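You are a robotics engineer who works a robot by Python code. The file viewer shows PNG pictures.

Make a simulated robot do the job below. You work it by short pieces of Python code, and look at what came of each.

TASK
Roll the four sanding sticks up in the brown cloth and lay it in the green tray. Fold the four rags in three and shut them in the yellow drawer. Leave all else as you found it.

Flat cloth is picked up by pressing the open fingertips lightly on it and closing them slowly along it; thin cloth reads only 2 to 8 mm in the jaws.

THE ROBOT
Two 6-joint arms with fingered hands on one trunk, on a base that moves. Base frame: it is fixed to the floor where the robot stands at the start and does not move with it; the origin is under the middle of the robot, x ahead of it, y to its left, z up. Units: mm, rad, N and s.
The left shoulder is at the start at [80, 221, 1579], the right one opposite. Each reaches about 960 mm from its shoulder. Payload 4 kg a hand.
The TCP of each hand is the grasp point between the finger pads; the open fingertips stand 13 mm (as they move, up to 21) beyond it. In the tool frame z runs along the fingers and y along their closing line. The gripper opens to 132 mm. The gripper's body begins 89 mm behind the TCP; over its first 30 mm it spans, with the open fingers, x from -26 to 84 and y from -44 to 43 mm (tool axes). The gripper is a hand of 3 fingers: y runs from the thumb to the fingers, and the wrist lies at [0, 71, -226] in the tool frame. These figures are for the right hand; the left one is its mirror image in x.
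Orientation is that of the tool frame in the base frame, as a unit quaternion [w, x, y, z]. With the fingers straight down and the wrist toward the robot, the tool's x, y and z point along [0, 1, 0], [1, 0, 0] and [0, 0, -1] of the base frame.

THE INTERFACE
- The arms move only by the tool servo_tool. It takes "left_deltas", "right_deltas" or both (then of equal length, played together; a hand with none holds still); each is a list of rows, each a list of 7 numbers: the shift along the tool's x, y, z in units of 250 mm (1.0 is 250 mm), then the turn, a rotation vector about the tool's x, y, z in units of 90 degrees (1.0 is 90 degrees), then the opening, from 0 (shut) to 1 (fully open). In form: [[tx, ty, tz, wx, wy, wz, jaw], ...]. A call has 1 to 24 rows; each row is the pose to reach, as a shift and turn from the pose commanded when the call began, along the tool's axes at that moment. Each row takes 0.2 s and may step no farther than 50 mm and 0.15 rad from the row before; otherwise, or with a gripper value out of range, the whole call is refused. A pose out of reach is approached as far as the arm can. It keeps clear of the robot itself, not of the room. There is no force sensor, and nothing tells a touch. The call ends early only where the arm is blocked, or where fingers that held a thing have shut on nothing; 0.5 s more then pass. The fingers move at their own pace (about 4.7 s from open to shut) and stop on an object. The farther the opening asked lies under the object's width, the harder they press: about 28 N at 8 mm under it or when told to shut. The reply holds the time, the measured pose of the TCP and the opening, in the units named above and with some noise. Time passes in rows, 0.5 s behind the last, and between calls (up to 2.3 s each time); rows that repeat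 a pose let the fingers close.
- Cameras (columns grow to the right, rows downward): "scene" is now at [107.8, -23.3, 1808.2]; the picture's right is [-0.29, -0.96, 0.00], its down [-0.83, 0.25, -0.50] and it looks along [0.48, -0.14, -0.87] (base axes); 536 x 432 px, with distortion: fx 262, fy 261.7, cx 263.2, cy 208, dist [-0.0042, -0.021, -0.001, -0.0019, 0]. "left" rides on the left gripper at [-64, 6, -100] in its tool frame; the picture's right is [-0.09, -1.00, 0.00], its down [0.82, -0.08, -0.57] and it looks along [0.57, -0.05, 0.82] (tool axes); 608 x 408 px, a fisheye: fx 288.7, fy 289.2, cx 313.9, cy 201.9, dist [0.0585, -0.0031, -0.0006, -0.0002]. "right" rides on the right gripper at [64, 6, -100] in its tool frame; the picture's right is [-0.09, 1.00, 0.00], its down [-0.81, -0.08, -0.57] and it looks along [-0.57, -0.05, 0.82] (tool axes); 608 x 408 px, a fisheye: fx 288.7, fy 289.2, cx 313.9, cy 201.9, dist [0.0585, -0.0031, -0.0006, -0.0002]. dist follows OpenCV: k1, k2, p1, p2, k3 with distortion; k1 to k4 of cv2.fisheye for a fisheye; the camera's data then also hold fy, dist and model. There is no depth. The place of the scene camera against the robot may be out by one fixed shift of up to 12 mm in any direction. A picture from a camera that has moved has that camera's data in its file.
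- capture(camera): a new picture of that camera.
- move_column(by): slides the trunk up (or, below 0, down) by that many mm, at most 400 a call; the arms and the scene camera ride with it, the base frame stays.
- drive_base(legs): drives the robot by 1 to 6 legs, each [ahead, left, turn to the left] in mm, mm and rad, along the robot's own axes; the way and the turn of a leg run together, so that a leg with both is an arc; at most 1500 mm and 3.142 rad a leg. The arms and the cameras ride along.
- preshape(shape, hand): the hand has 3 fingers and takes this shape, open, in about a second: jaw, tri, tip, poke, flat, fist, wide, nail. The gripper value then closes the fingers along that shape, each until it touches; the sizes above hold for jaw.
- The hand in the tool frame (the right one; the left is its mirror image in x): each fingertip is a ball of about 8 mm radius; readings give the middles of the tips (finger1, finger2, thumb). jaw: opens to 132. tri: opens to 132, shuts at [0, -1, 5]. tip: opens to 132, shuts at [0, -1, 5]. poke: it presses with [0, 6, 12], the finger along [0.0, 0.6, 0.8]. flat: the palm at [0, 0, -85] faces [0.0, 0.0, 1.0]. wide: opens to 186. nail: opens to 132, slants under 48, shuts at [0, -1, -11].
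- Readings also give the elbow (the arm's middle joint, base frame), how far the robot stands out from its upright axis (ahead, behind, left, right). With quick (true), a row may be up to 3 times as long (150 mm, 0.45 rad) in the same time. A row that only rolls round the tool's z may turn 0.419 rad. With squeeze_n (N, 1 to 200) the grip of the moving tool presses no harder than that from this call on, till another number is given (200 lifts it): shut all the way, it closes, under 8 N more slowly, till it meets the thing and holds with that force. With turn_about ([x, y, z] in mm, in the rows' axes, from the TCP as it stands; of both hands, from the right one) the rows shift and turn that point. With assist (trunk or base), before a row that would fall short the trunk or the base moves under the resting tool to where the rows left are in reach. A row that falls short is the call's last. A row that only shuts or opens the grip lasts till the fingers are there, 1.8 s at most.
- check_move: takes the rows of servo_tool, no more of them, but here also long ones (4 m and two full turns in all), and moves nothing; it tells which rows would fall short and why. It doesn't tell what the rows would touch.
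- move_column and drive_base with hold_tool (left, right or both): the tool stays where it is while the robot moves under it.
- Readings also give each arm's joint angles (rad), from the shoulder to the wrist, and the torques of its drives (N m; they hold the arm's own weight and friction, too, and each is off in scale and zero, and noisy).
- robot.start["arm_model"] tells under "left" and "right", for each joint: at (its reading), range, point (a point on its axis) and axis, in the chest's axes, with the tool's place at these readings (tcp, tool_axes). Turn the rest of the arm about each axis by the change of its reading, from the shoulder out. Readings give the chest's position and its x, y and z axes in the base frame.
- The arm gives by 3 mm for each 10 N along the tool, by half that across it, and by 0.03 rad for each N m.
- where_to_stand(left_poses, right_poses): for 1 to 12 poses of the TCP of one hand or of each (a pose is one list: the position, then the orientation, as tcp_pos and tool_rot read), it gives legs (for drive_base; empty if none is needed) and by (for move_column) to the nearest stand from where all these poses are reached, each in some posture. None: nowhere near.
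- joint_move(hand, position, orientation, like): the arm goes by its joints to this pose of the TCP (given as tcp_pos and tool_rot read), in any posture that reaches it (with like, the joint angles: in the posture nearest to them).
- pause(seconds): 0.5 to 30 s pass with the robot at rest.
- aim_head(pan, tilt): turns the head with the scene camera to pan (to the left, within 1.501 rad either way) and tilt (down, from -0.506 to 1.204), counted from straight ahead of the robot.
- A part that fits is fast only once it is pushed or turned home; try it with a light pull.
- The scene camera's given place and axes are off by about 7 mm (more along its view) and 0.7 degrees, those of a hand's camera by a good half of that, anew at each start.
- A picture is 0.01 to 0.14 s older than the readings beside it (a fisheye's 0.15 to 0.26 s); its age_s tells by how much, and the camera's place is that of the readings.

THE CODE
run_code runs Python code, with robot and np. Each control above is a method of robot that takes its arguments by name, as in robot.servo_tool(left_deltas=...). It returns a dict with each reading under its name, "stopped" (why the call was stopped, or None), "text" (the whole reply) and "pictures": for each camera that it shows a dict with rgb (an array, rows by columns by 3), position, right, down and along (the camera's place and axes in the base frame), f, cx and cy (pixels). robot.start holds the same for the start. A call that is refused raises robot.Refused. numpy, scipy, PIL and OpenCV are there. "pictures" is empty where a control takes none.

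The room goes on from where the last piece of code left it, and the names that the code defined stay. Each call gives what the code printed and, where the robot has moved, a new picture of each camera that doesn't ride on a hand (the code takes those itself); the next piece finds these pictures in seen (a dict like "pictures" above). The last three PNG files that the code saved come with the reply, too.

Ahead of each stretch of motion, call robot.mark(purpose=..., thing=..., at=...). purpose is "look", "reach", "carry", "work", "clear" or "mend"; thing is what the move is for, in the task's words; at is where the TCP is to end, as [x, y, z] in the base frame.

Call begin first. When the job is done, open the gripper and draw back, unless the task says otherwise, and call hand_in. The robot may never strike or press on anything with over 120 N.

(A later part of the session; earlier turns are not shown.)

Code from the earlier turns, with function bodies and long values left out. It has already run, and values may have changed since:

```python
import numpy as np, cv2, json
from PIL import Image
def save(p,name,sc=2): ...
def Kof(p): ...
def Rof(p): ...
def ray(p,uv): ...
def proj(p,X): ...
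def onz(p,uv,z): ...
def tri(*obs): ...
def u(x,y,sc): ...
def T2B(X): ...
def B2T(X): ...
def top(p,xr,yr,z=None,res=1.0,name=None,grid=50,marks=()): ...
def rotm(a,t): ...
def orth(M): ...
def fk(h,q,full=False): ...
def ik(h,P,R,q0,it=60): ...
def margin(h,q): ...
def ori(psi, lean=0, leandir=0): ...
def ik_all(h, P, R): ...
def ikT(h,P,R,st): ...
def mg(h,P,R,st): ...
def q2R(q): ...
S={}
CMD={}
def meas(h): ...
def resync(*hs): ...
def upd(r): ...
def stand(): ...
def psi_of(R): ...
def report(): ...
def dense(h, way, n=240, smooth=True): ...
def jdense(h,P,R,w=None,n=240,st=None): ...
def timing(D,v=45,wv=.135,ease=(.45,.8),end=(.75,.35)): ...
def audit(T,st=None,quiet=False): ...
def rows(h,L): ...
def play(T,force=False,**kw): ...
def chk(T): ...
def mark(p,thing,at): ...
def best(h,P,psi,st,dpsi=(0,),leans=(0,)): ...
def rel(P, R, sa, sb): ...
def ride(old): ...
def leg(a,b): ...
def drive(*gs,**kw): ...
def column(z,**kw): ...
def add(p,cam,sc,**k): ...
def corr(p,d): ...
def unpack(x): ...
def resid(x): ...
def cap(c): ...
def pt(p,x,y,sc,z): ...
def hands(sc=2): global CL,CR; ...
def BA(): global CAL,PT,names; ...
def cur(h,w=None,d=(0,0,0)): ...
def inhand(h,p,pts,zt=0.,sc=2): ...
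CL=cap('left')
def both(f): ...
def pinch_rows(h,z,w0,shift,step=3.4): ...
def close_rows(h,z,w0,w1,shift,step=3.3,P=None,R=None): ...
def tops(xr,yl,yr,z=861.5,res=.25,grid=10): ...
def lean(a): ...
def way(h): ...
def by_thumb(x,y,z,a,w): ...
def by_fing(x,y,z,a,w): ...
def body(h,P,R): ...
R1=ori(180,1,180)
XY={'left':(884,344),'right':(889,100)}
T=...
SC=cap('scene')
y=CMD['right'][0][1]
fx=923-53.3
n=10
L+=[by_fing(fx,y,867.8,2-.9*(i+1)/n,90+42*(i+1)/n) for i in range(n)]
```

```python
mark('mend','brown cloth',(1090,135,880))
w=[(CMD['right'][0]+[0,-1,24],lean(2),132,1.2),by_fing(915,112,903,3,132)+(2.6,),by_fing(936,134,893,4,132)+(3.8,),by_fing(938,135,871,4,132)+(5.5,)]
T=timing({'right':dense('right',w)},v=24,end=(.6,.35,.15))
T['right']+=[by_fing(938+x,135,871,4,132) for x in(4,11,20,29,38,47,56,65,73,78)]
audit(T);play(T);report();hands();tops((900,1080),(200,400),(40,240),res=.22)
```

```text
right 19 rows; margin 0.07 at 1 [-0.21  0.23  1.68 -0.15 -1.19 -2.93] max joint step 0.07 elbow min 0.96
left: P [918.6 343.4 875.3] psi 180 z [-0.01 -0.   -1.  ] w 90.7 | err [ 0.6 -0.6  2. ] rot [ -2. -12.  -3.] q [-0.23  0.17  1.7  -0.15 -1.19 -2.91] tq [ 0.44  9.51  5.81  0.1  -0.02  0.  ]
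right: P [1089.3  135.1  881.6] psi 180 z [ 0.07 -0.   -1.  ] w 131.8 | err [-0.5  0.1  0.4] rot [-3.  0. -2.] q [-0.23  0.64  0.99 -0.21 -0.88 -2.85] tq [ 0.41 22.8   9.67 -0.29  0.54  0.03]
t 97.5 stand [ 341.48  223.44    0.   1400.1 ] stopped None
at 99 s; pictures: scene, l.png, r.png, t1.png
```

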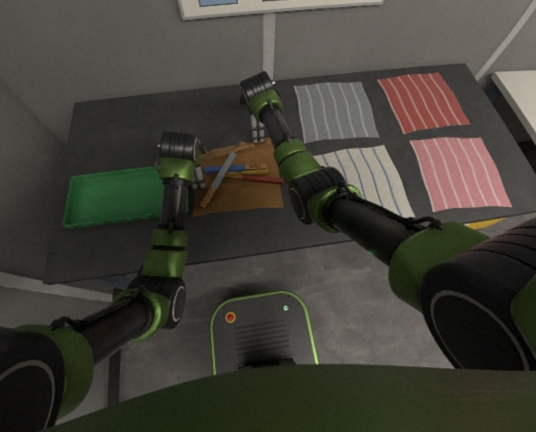

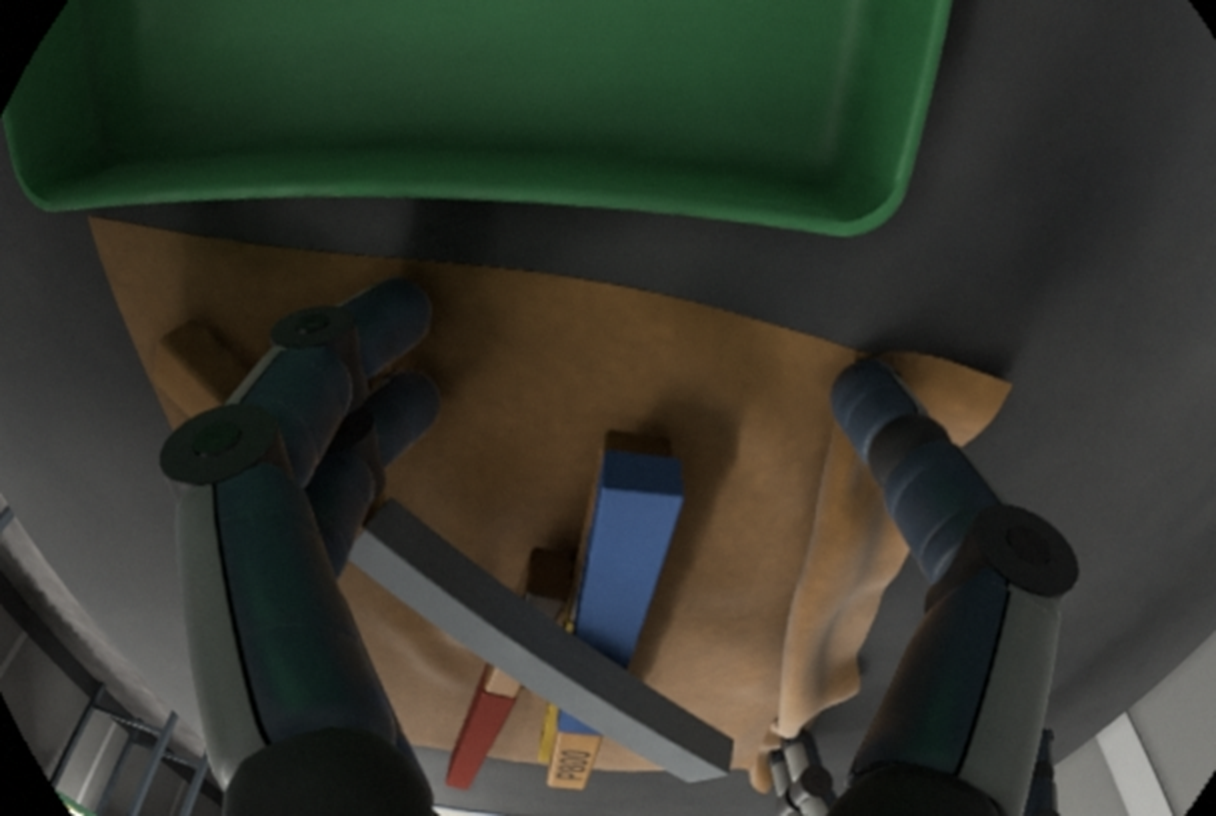

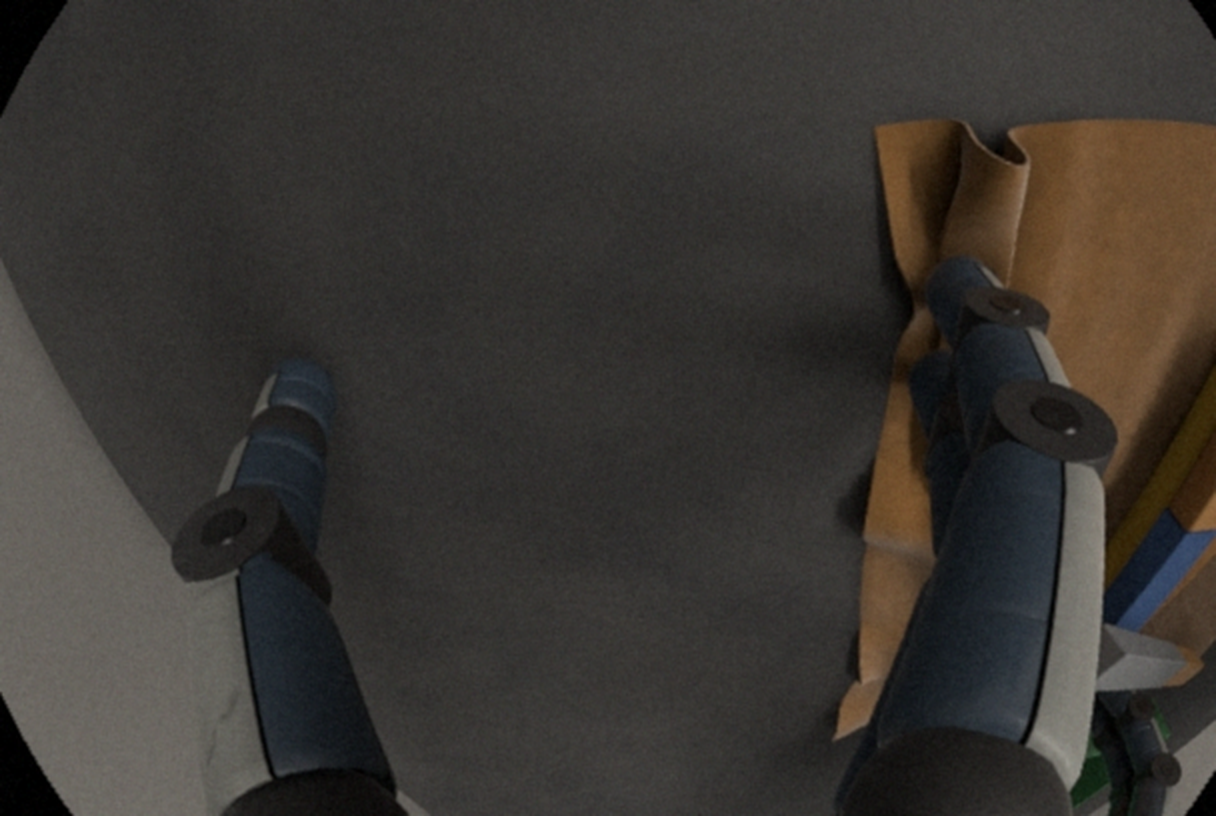

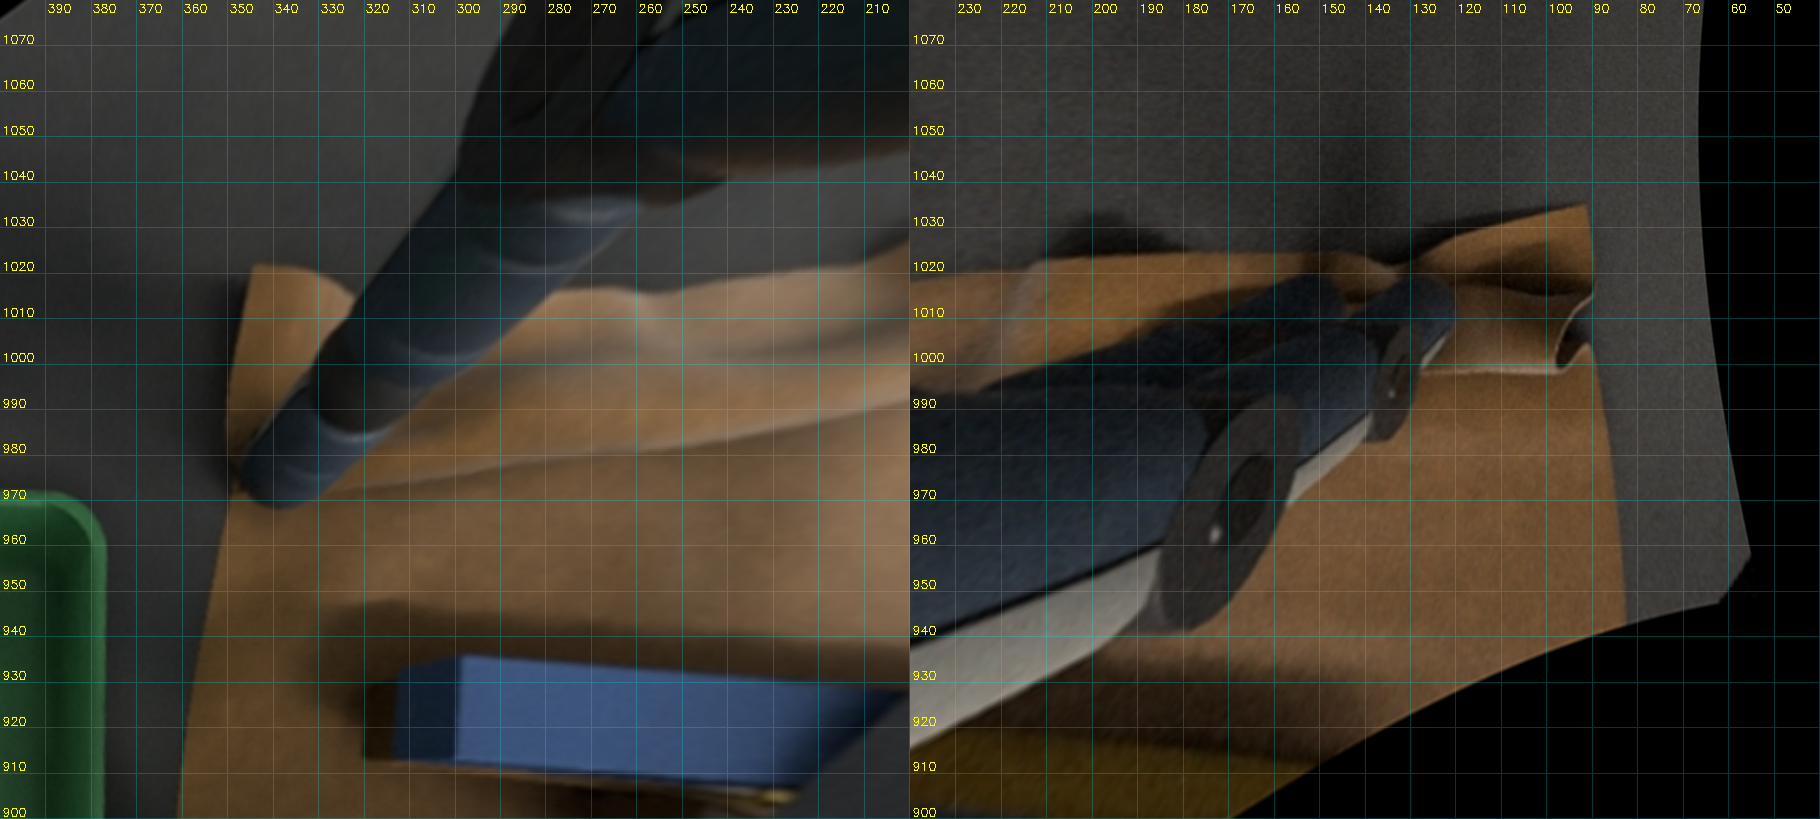

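```python
mark('mend','grey sanding stick',(882,305,945))
PL=CMD['left'][0];PR=CMD['right'][0]
D={'left':dense('left',[(PL+[0,1,22],None,85,1.5),(PL+[-6,-4,52],ori(-172),70,3.2),((884,304,945),ori(-125),50,9)]),
   'right':dense('right',[(PR+[0,0,22],None,128,1.5),((1030,100,935),ori(172),100,4),((880,55,945),ori(150),60,9)])}
T=timing(D,v=42,ease=(.3,.6));audit(T);play(T);report();hands();SC=cap('scene');top(SC,(720,1080),(20,420),z=868,res=.35,name='t1.png',grid=20);
```

```text
left 10 rows; margin 0.09 at 0 [-0.23  0.19  1.7  -0.15 -1.23 -2.91] max joint step 0.14 elbow min 1.70
right 10 rows; margin 0.14 at 0 [-0.22  0.64  1.   -0.19 -0.9  -2.86] max joint step 0.20 elbow min 1.00
left: P [883.9 303.2 945.8] psi -125 z [ 0.  0. -1.] w 49.4 | err [-0.1 -0.8  0.8] rot [ 3. -3.  1.] q [-0.44  0.29  1.75 -0.72 -1.82 -2.  ] tq [-0.21 14.38  6.66 -0.39  0.2   0.03]
right: P [879.7  55.  944.8] psi 150 z [ 0.  0. -1.] w 56.7 | err [-0.3 -0.  -0.2] rot [ 4. -0.  2.] q [-0.21  0.14  1.95 -0.45 -1.54 -2.52] tq [ 0.27 13.05  8.65 -0.29  0.31 -0.07]
t 101.5 stand [ 340.99  223.03    0.   1400.1 ] stopped None
at 102 s; pictures: scene, l.png, r.png, t1.png
```

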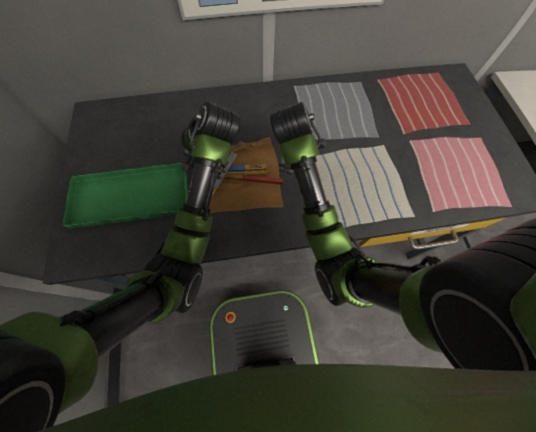

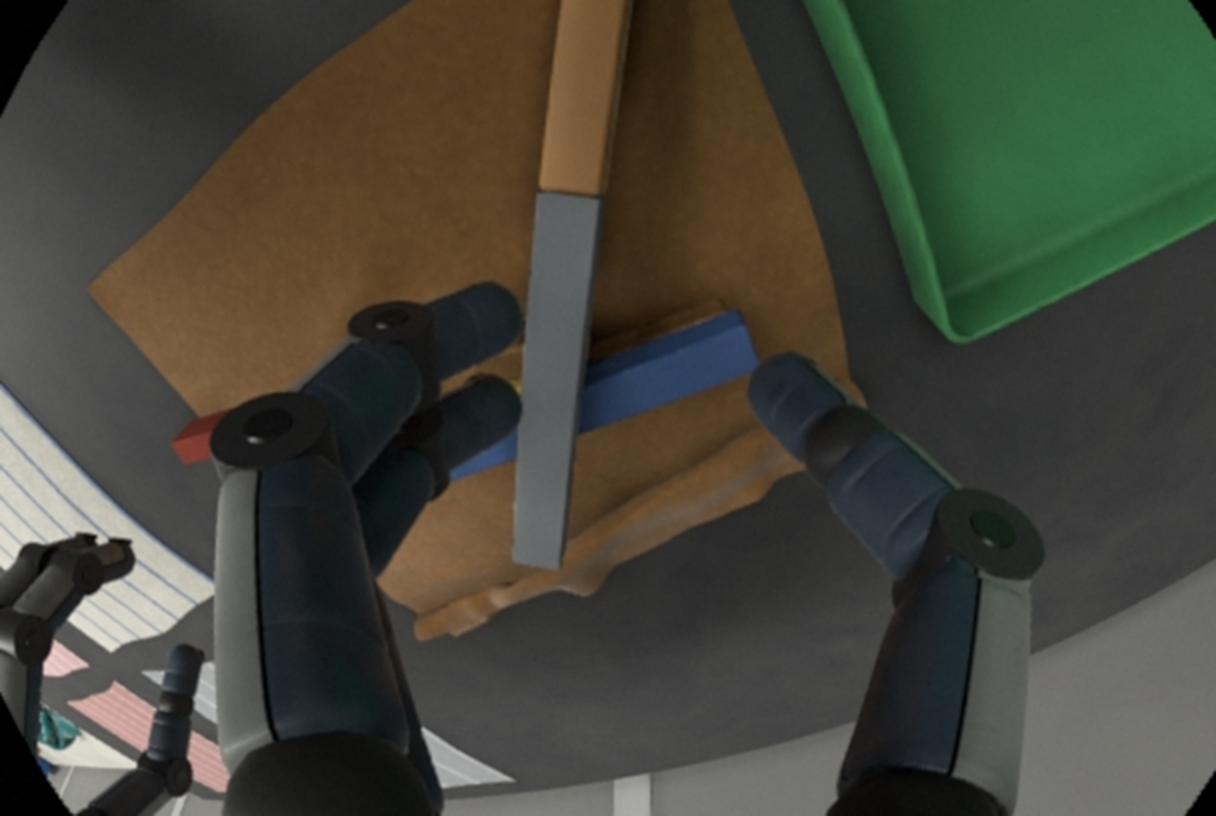

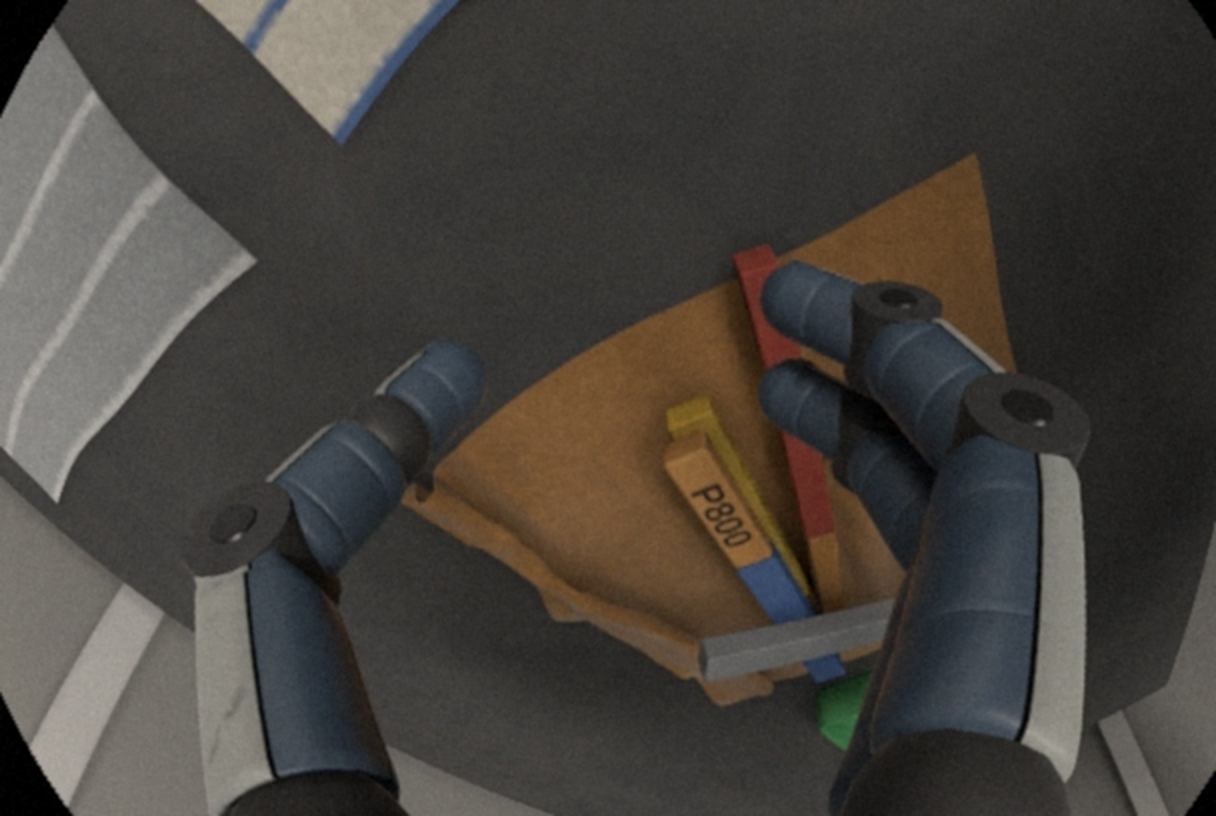

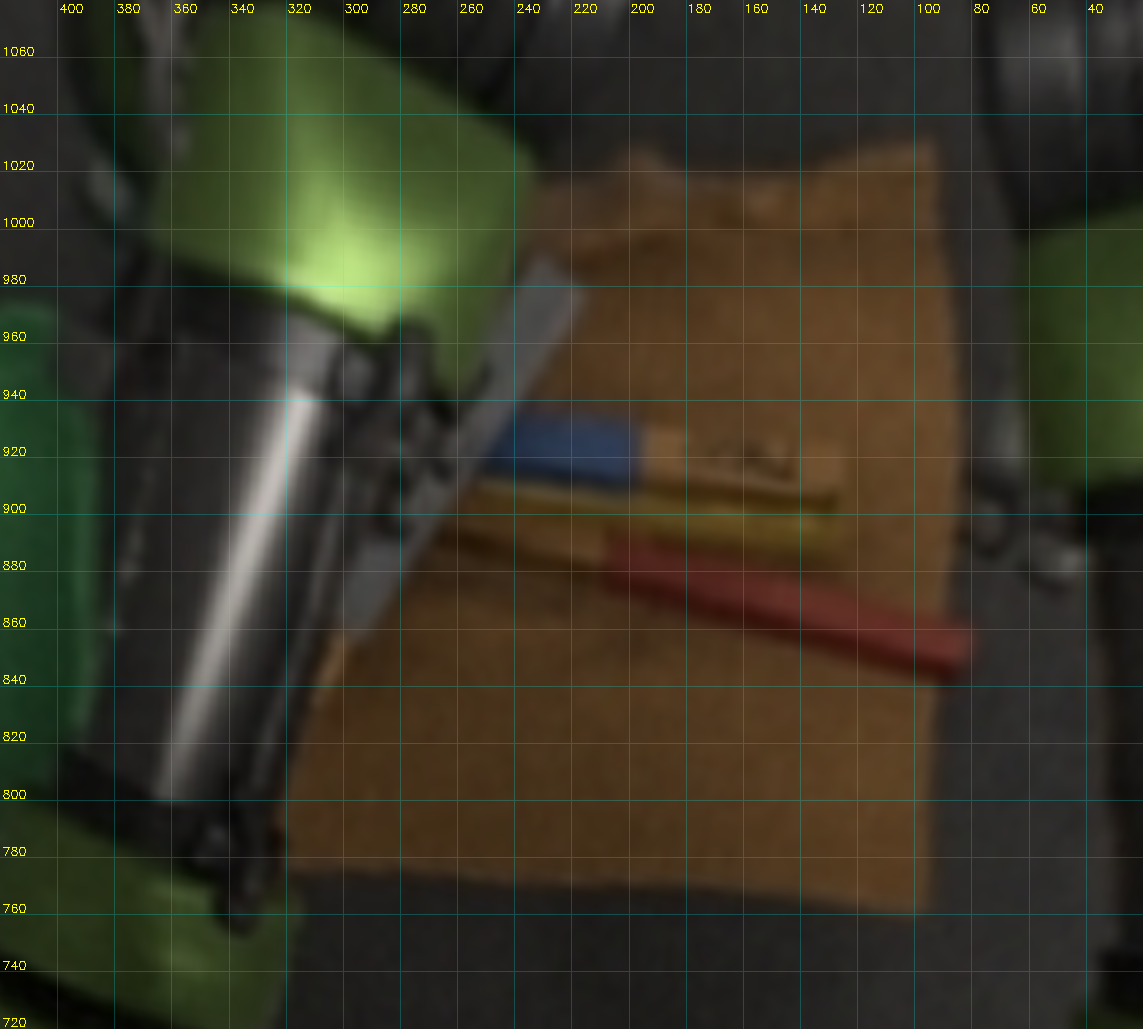

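```python
def triT(*o):
    X,e=tri(*o);return B2T(X),np.round(e,1)
def suv(x,y,z): return proj(SC,T2B([x,y,z]))[0]
print('grey end',triT((CL,u(537,566,2)),(CR,u(708,668,2))),triT((CL,u(537,566,2)),(SC,suv(984,224,868))))
for z_ in(880,885,890):print(z_,pt(CL,540,193,2,z_),pt(CL,600,197,2,z_))
print('grey end corners',pt(CL,514,563,2,915),pt(CL,560,569,2,915))
print('red end',triT((CL,u(180,453,2)),(CR,u(760,267,2))),pt(CR,743,272,2,880),pt(CR,779,259,2,880),'bound',pt(CR,809,537,2,880),pt(CR,832,533,2,880))
print('blue R',pt(CR,665,462,2,888),pt(CR,703,446,2,888),'blue L',pt(CL,740,322,2,888),pt(CL,757,366,2,888))
print('yellow R',pt(CR,668,418,2,875),pt(CR,710,410,2,875),'L',pt(CL,720,305,2,875))
print('corners',pt(CR,975,153,2,861.5),pt(CL,90,290,2,861.5))
a=top(CL,(740,1060),(60,400),z=880,res=.4,grid=20);b=top(CR,(740,1060),(60,400),z=880,res=.4,grid=20);Image.fromarray(np.hstack([a,b])).save('t1.png')
```

```text
grey end (array([952.25, 222.55, 913.06]), array([1.1, 1.1])) (array([951.55, 223.18, 914.25]), array([0.8, 0.8]))
880 [849.02 291.82 880.  ] [859.21 306.26 880.  ]
885 [848.27 293.1  885.  ] [858.16 307.12 885.  ]
890 [847.52 294.38 890.  ] [857.11 307.97 890.  ]
grey end corners [946.49 217.09 915.  ] [957.43 230.04 915.  ]
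red end (array([847.07,  82.12, 878.75]), array([0.5, 0.5])) [851.79  79.98 880.  ] [840.26  82.48 880.  ] bound [885.74 204.1  880.  ] [876.21 208.43 880.  ]
blue R [909.79 123.71 888.  ] [894.85 125.32 888.  ] blue L [913.12 325.14 888.  ] [930.84 323.48 888.  ]
yellow R [902.89 116.41 875.  ] [888.43 122.29 875.  ] L [911.23 321.07 875.  ]
corners [761.65  94.02 861.5 ] [763.9   93.36 861.5 ]
at 102 s; pictures: t1.png
```

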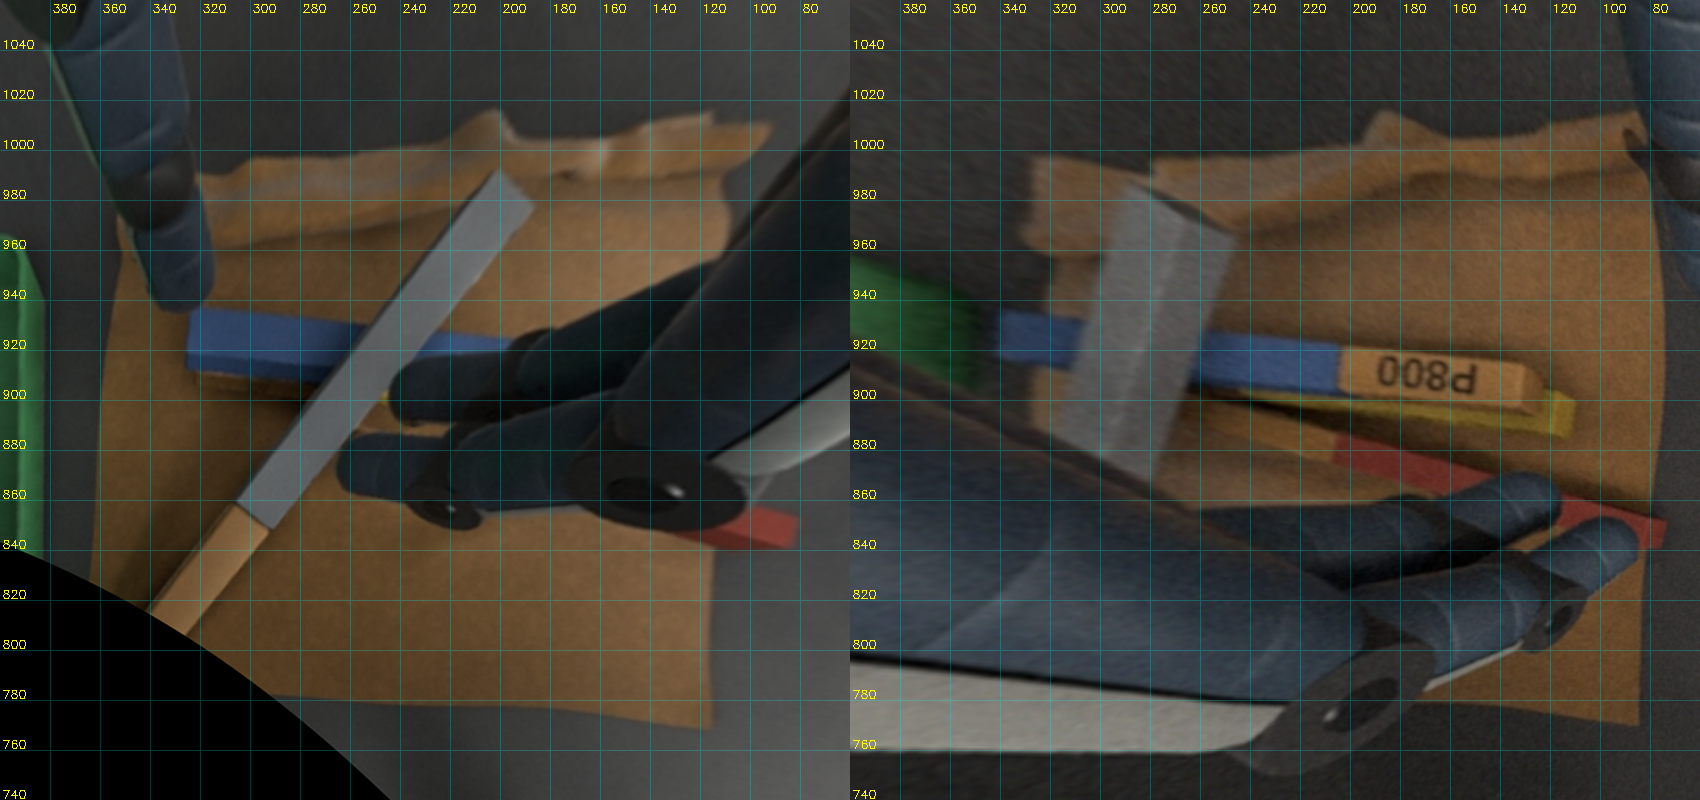

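```python
RG=ori(-128,11.7,-38);PG=np.array([876,282.4,893.6])+2*RG[:,2]
mark('mend','grey sanding stick',PG)
T=timing({'left':dense('left',[(PG-22*RG[:,2],RG,40,3),(PG,RG,38,4.5)])},v=20,end=(.6,.3,.15));audit(T)
play(T);report();CL=cap('left');save(CL,'l.png')
```

```text
left 6 rows; margin 0.22 at 0 [-0.45  0.26  1.76 -0.7  -1.78 -1.97] max joint step 0.11 elbow min 1.76
left: P [875.9 281.  891.8] psi -128 z [ 0.16 -0.12 -0.98] w 38.0 | err [-0.5 -1.1  0.2] rot [ 0. -2. -1.] q [-0.47  0.13  1.78 -0.65 -1.56 -1.8 ] tq [ 0.42 11.9   6.97 -0.34  0.43  0.09]
right: P [879.8  55.1 945.3] psi 150 z [-0.  0. -1.] w 59.8 | err [-0.2  0.1  0.3] rot [2. 1. 2.] q [-0.21  0.15  1.94 -0.45 -1.54 -2.52] tq [ 0.3  12.91  9.23 -0.39  0.36  0.  ]
t 103.2 stand [ 340.62  223.2     0.   1400.1 ] stopped None
at 103 s; pictures: scene, l.png
```

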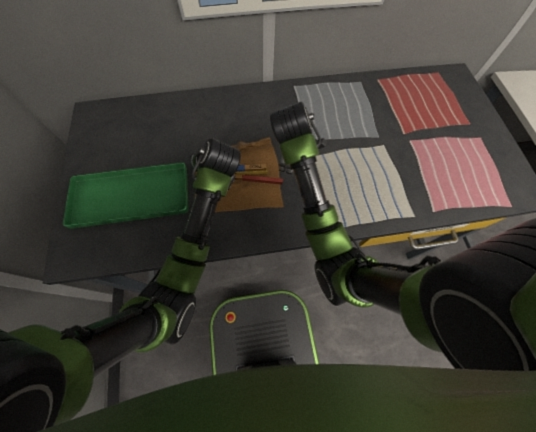

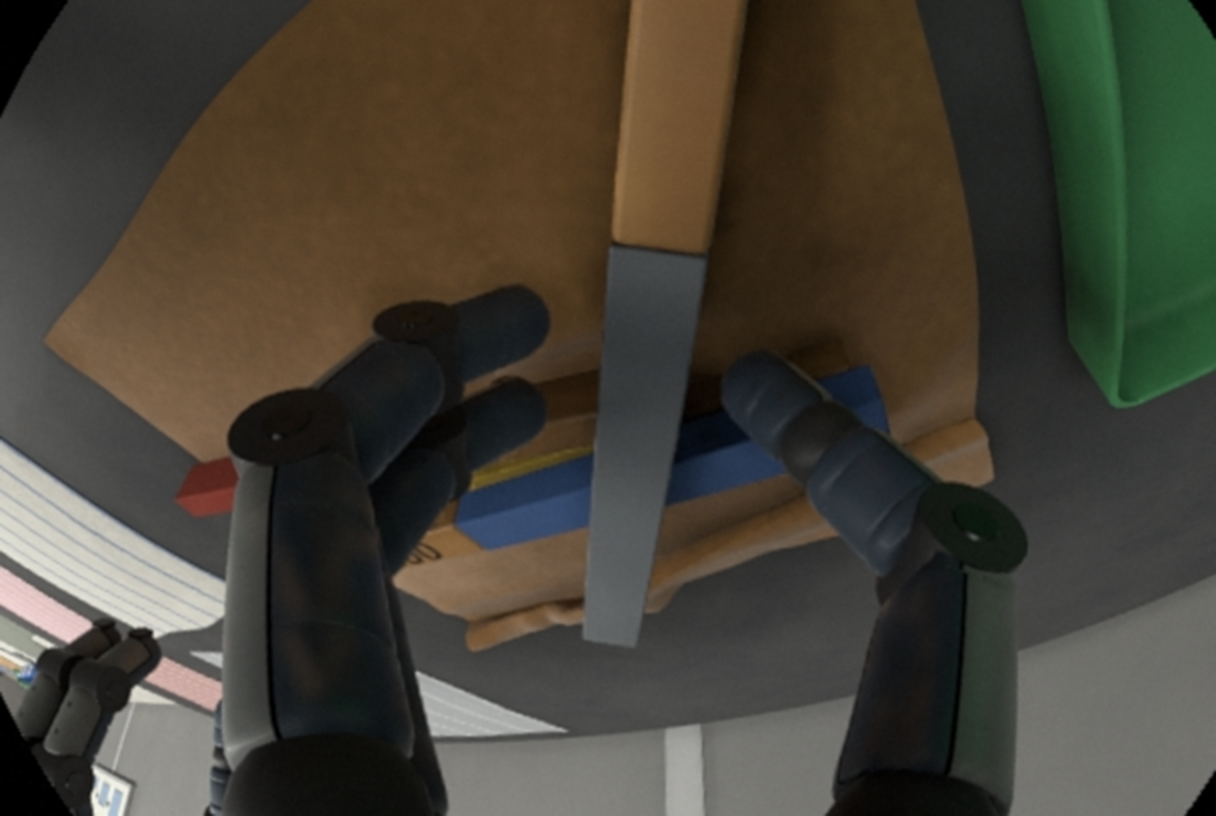

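```python
play({'left':[cur('left',30),cur('left',9)]},squeeze_n=15)
RG2=ori(-185.5,27,174.5)
mark('mend','grey sanding stick',(939,221,908))
T=timing({'left':dense('left',[((877,281,915),RG,9,1.2),((905,255,932),ori(-155,12,-150),9,5),((936,223,922),RG2,9,9.5),((939,221,908),RG2,9,10.5)])},v=30,end=(.7,.4,.2));audit(T);chk(T)
play(T);report();hands();print(S['left_fingertips'])
a=top(CL,(840,1040),(60,360),z=888,res=.33,grid=20);b=top(CR,(840,1040),(60,360),z=888,res=.33,grid=20);Image.fromarray(np.hstack([a,b])).save('t1.png')
```

```text
left 13 rows; margin 0.15 at 11 [-0.39  0.66  1.07 -0.06 -1.52 -2.86] max joint step 0.13 elbow min 1.05
every row is in reach
left fingertips at the last pose, as now bent (base frame): [[860.0, 411.0, 911.0], [862.0, 387.0, 911.0], [890.0, 401.0, 898.0]]
left: P [938.3 219.7 908.3] psi 174 z [-0.45  0.05 -0.89] w 16.9 | err [-0.7 -1.3  0.3] rot [ 3. -3. -2.] q [-0.39  0.65  1.08 -0.07 -1.51 -2.85] tq [ 0.75 19.79  7.28  0.07  0.2   0.05]
right: P [879.9  54.8 945.1] psi 150 z [-0.  0. -1.] w 59.8 | err [-0.1 -0.2  0.1] rot [4. 2. 2.] q [-0.22  0.14  1.95 -0.45 -1.54 -2.52] tq [-0.03 13.07  8.96 -0.34  0.39  0.  ]
t 108.4 stand [ 341.74  222.67    0.   1400.1 ] stopped None
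[[-12.7, 14.8, 4.8], [12.3, 15.6, 3.9], [0.9, -15.2, 3.2]]
at 108 s; pictures: scene, l.png, r.png, t1.png
```

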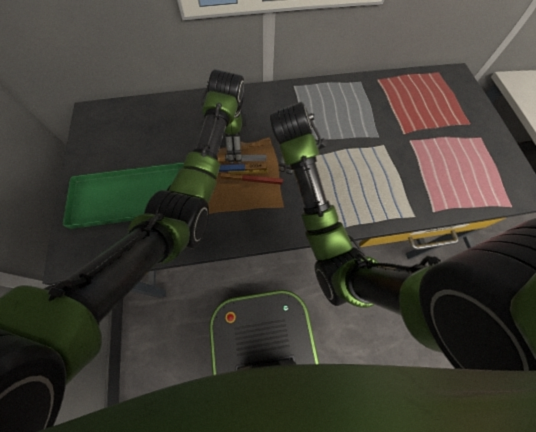

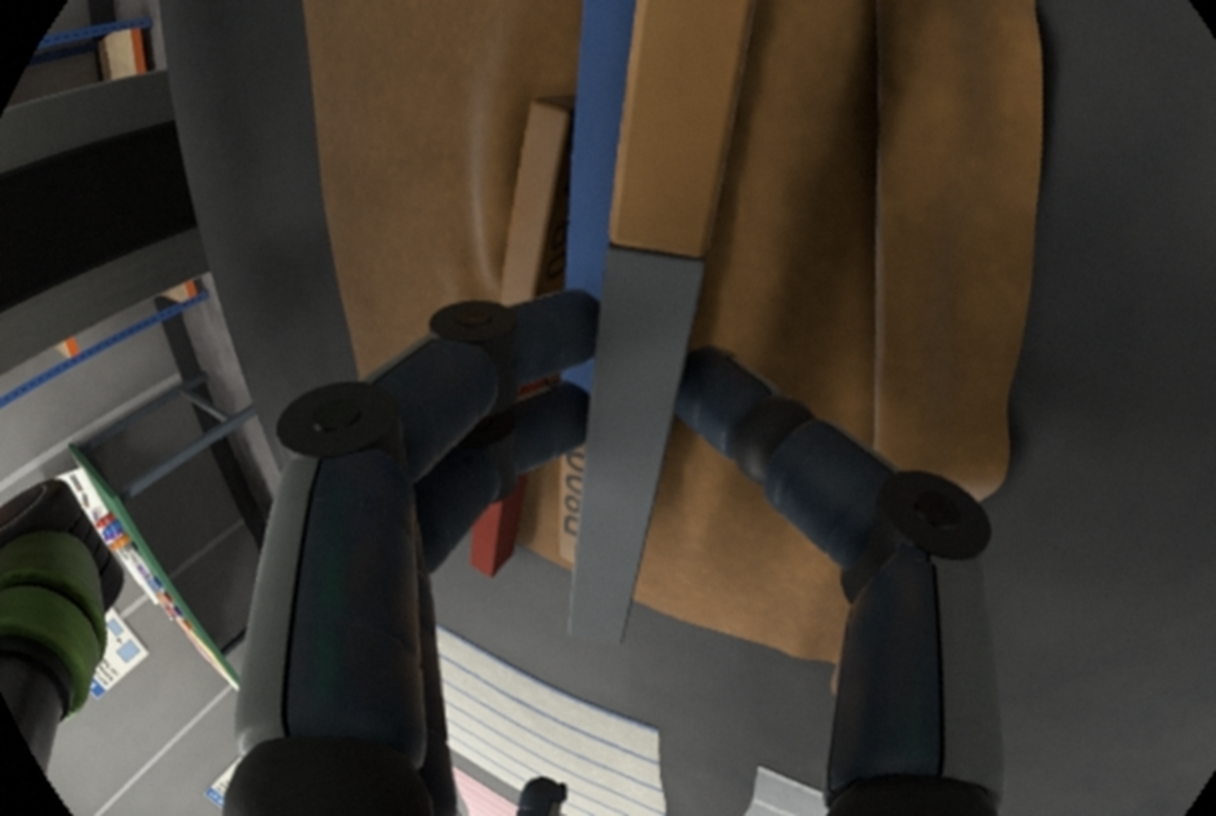

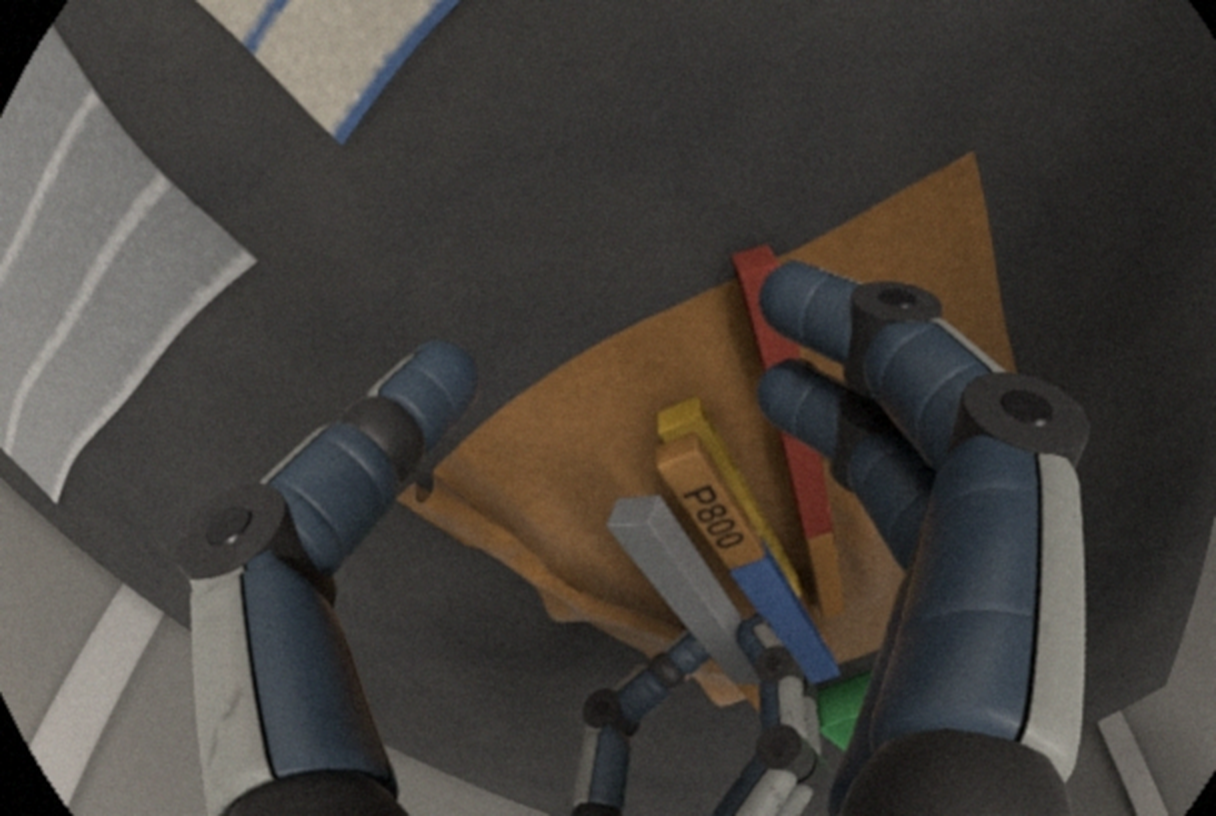

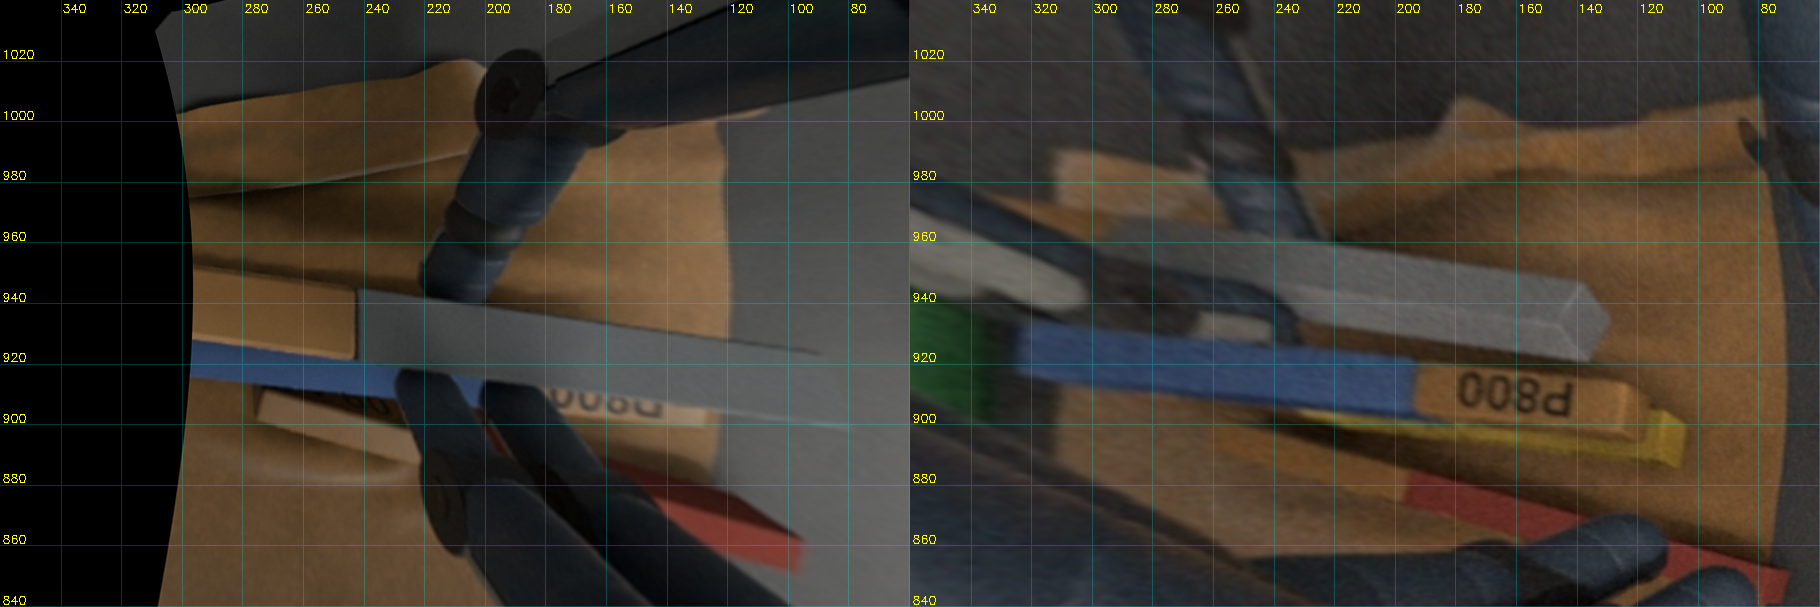

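```python
RG2=ori(-183.5,27,176.5)
mark('mend','grey sanding stick',(940,223,894))
T=timing({'left':dense('left',[((940,223,894),RG2,9)])},v=8,end=(.6,.3));T['left']+=[T['left'][-1][:2]+(27,)]
play(T)
mark('mend','red sanding stick',(851,100,877))
D={'left':dense('left',[((946,225,920),RG2,32,1.3),((935,285,935),ori(-184,8,176),60,4.5),((922,300,935),ori(-185),80,6),(None,None,None,8)]),
   'right':dense('right',[((878,58,942),ori(151),52,2),((853,97,905),ori(163),32,6),((851.3,100,877),ori(164.3),30,8)])}
T=timing(D,v=36,end=(.6,.3,.15));audit(T);play(T);report();hands()
a=top(CL,(820,1040),(60,360),z=877,res=.33,grid=20);b=top(CR,(820,1040),(60,360),z=877,res=.33,grid=20);Image.fromarray(np.hstack([a,b])).save('t1.png')
```

```text
left 8 rows; margin 0.07 at 5 [-0.31  0.25  1.77 -0.15 -1.34 -2.94] max joint step 0.23 elbow min 1.04
right 8 rows; margin 0.42 at 5 [-0.31  0.03  1.91 -0.38 -1.36 -2.58] max joint step 0.05 elbow min 1.88
left: P [921.  299.1 935.8] psi 175 z [ 0. -0. -1.] w 79.8 | err [-1.  -0.9  0.8] rot [-0. -3.  0.] q [-0.31  0.25  1.78 -0.15 -1.34 -2.93] tq [ 0.23 14.01  6.94  0.04  0.52  0.03]
right: P [850.4  99.9 877.4] psi 164 z [-0. -0. -1.] w 31.2 | err [-0.9 -0.1  0.4] rot [-1.  2. -7.] q [-0.31  0.02  1.89 -0.38 -1.32 -2.57] tq [ 0.32 10.25  9.22 -0.37  0.4   0.  ]
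t 112.3 stand [ 340.52  223.22    0.   1400.1 ] stopped None
at 112 s; pictures: scene, l.png, r.png, t1.png
```

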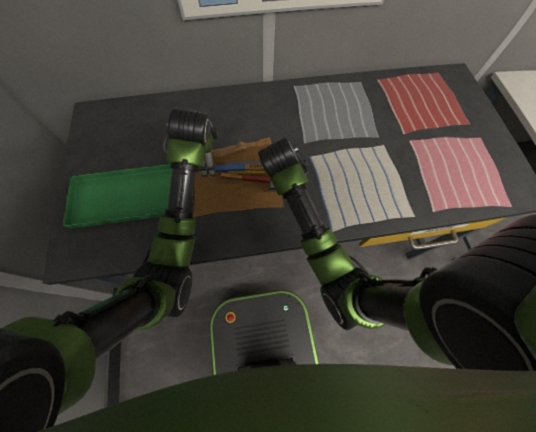

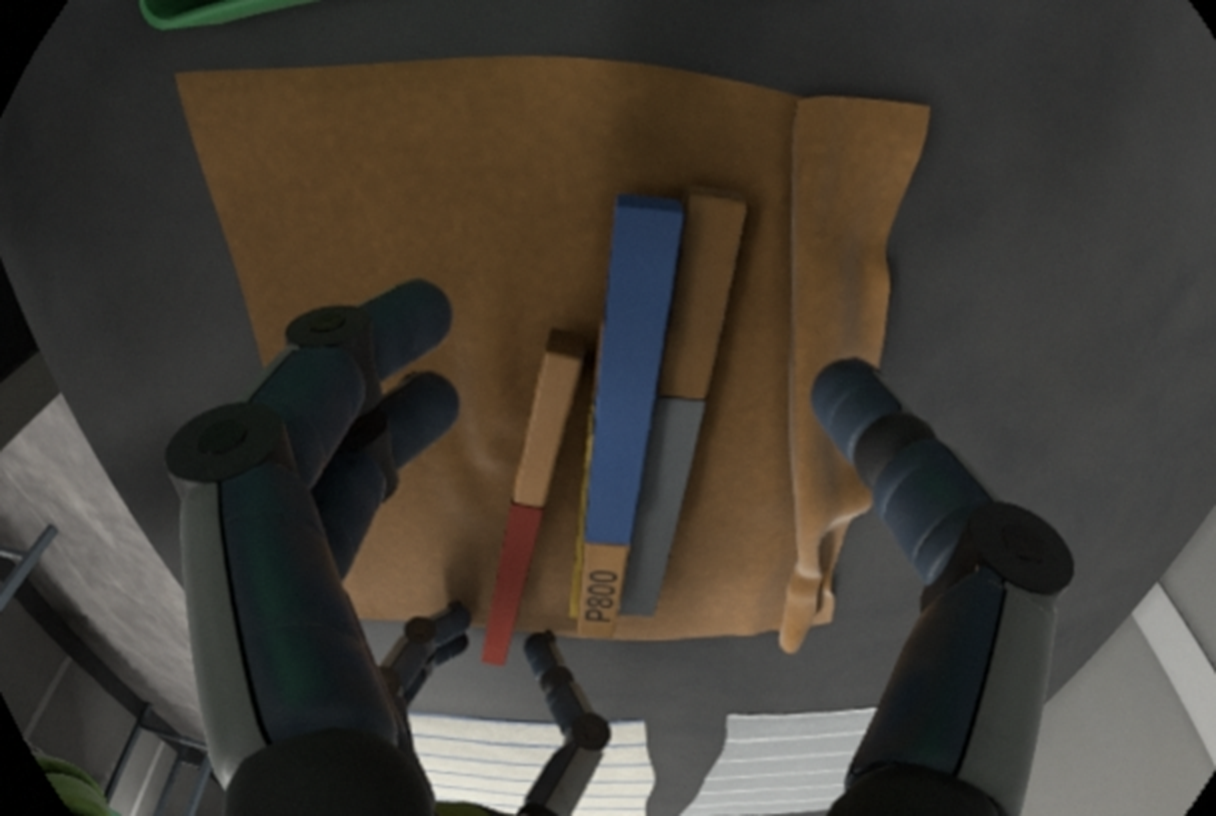

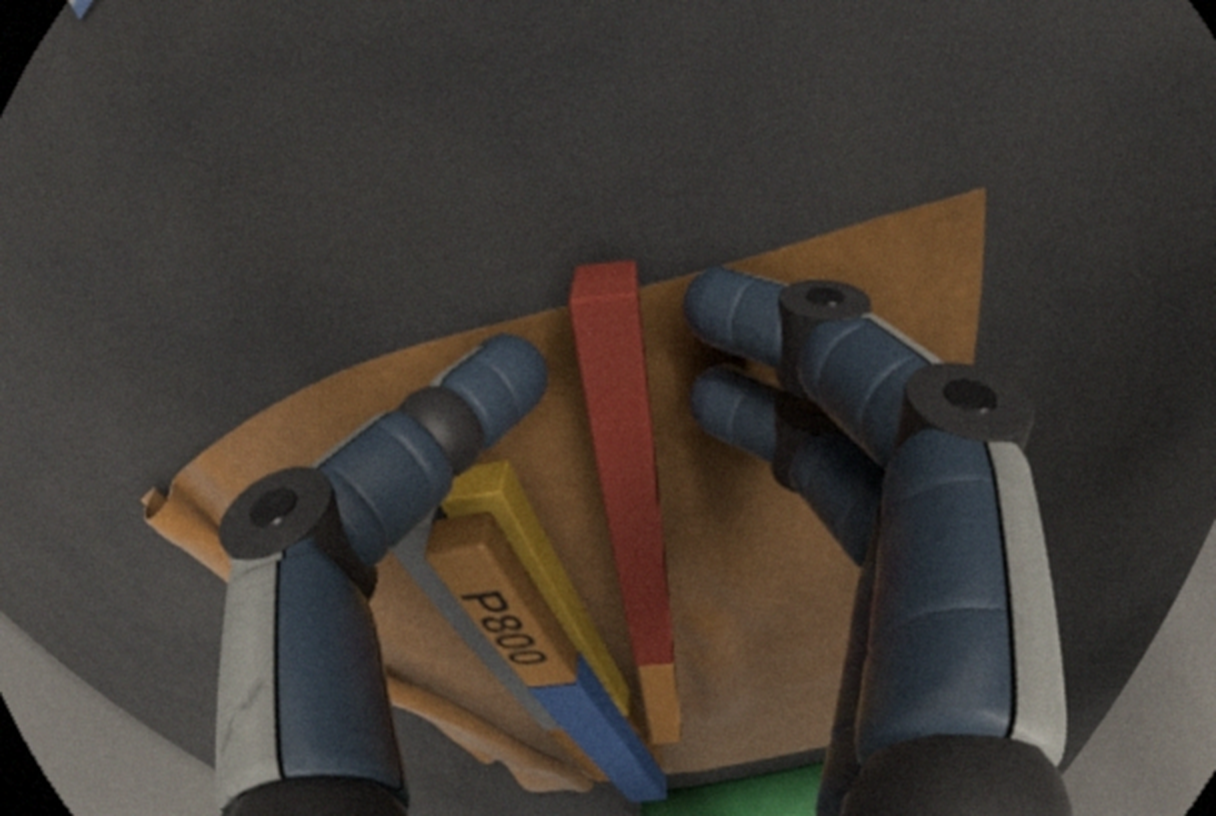

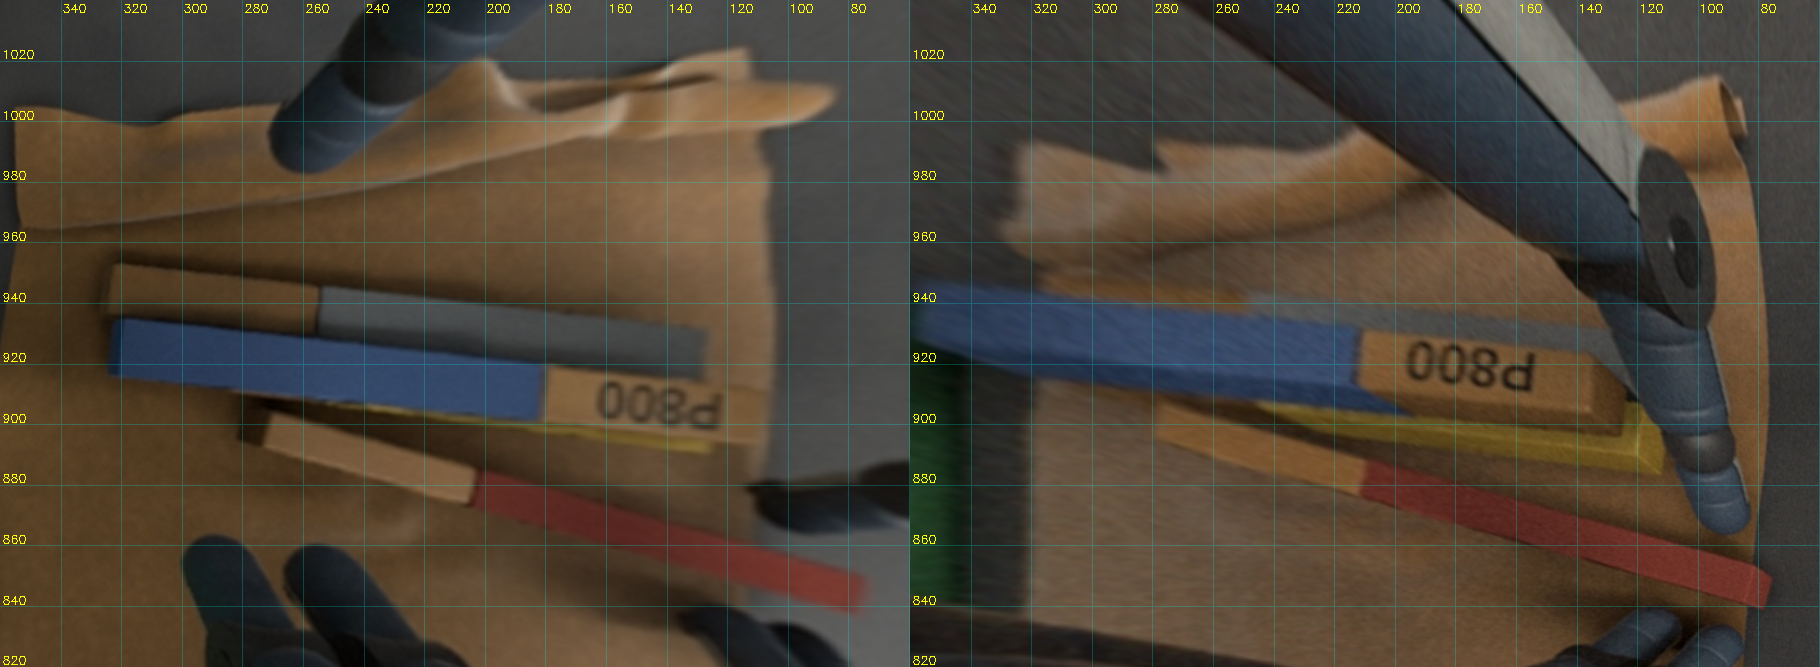

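```python
play({'right':[cur('right',22),cur('right',4)]},squeeze_n=8);report()
mark('mend','red sanding stick',(853,143,878))
T=timing({'right':dense('right',[((853,143,877.5),ori(164.8),4)])},v=12);T['right']+=[(T['right'][-1][0]+[-1.5,0,0],ori(164.8),20)]*2
play(T)
T=timing({'right':dense('right',[((849,144,905),ori(165),24,1.3),((860,148,925),ori(168),50,2.6),((888,152,925),ori(174),100,4.5)])},v=16);play(T);report();hands()
a=top(CL,(820,1040),(60,360),z=877,res=.33,grid=20);b=top(CR,(820,1040),(60,360),z=877,res=.33,grid=20);Image.fromarray(np.hstack([a,b])).save('t1.png')
```

```text
left: P [921.3 299.  935.6] psi 175 z [ 0.  0. -1.] w 79.8 | err [-0.7 -1.   0.6] rot [0. 0. 0.] q [-0.31  0.25  1.78 -0.15 -1.34 -2.93] tq [ 0.35 13.47  7.39  0.02  0.54  0.  ]
right: P [850.8  99.8 877.4] psi 164 z [-0. -0. -1.] w 9.9 | err [-0.5 -0.2  0.4] rot [-1.  2. -7.] q [-0.31  0.02  1.89 -0.38 -1.32 -2.57] tq [-0.18 10.19  9.57 -0.31  0.35  0.02]
t 114.5 stand [ 340.83  223.26    0.   1400.1 ] stopped None
left: P [921.2 299.2 935.6] psi 175 z [ 0. -0. -1.] w 79.8 | err [-0.8 -0.8  0.6] rot [-0. -3.  0.] q [-0.31  0.25  1.78 -0.15 -1.34 -2.93] tq [ 0.54 13.47  7.12  0.    0.58  0.  ]
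right: P [888.  151.8 925.6] psi 174 z [-0. -0. -1.] w 100.1 | err [ 0.  -0.2  0.6] rot [-2.  3. -2.] q [-0.38  0.18  1.84 -0.31 -1.39 -2.7 ] tq [ 0.27 13.41  9.31 -0.26  0.51 -0.05]
t 118.8 stand [ 341.07  223.42    0.   1400.1 ] stopped None
at 119 s; pictures: scene, l.png, r.png, t1.png
```

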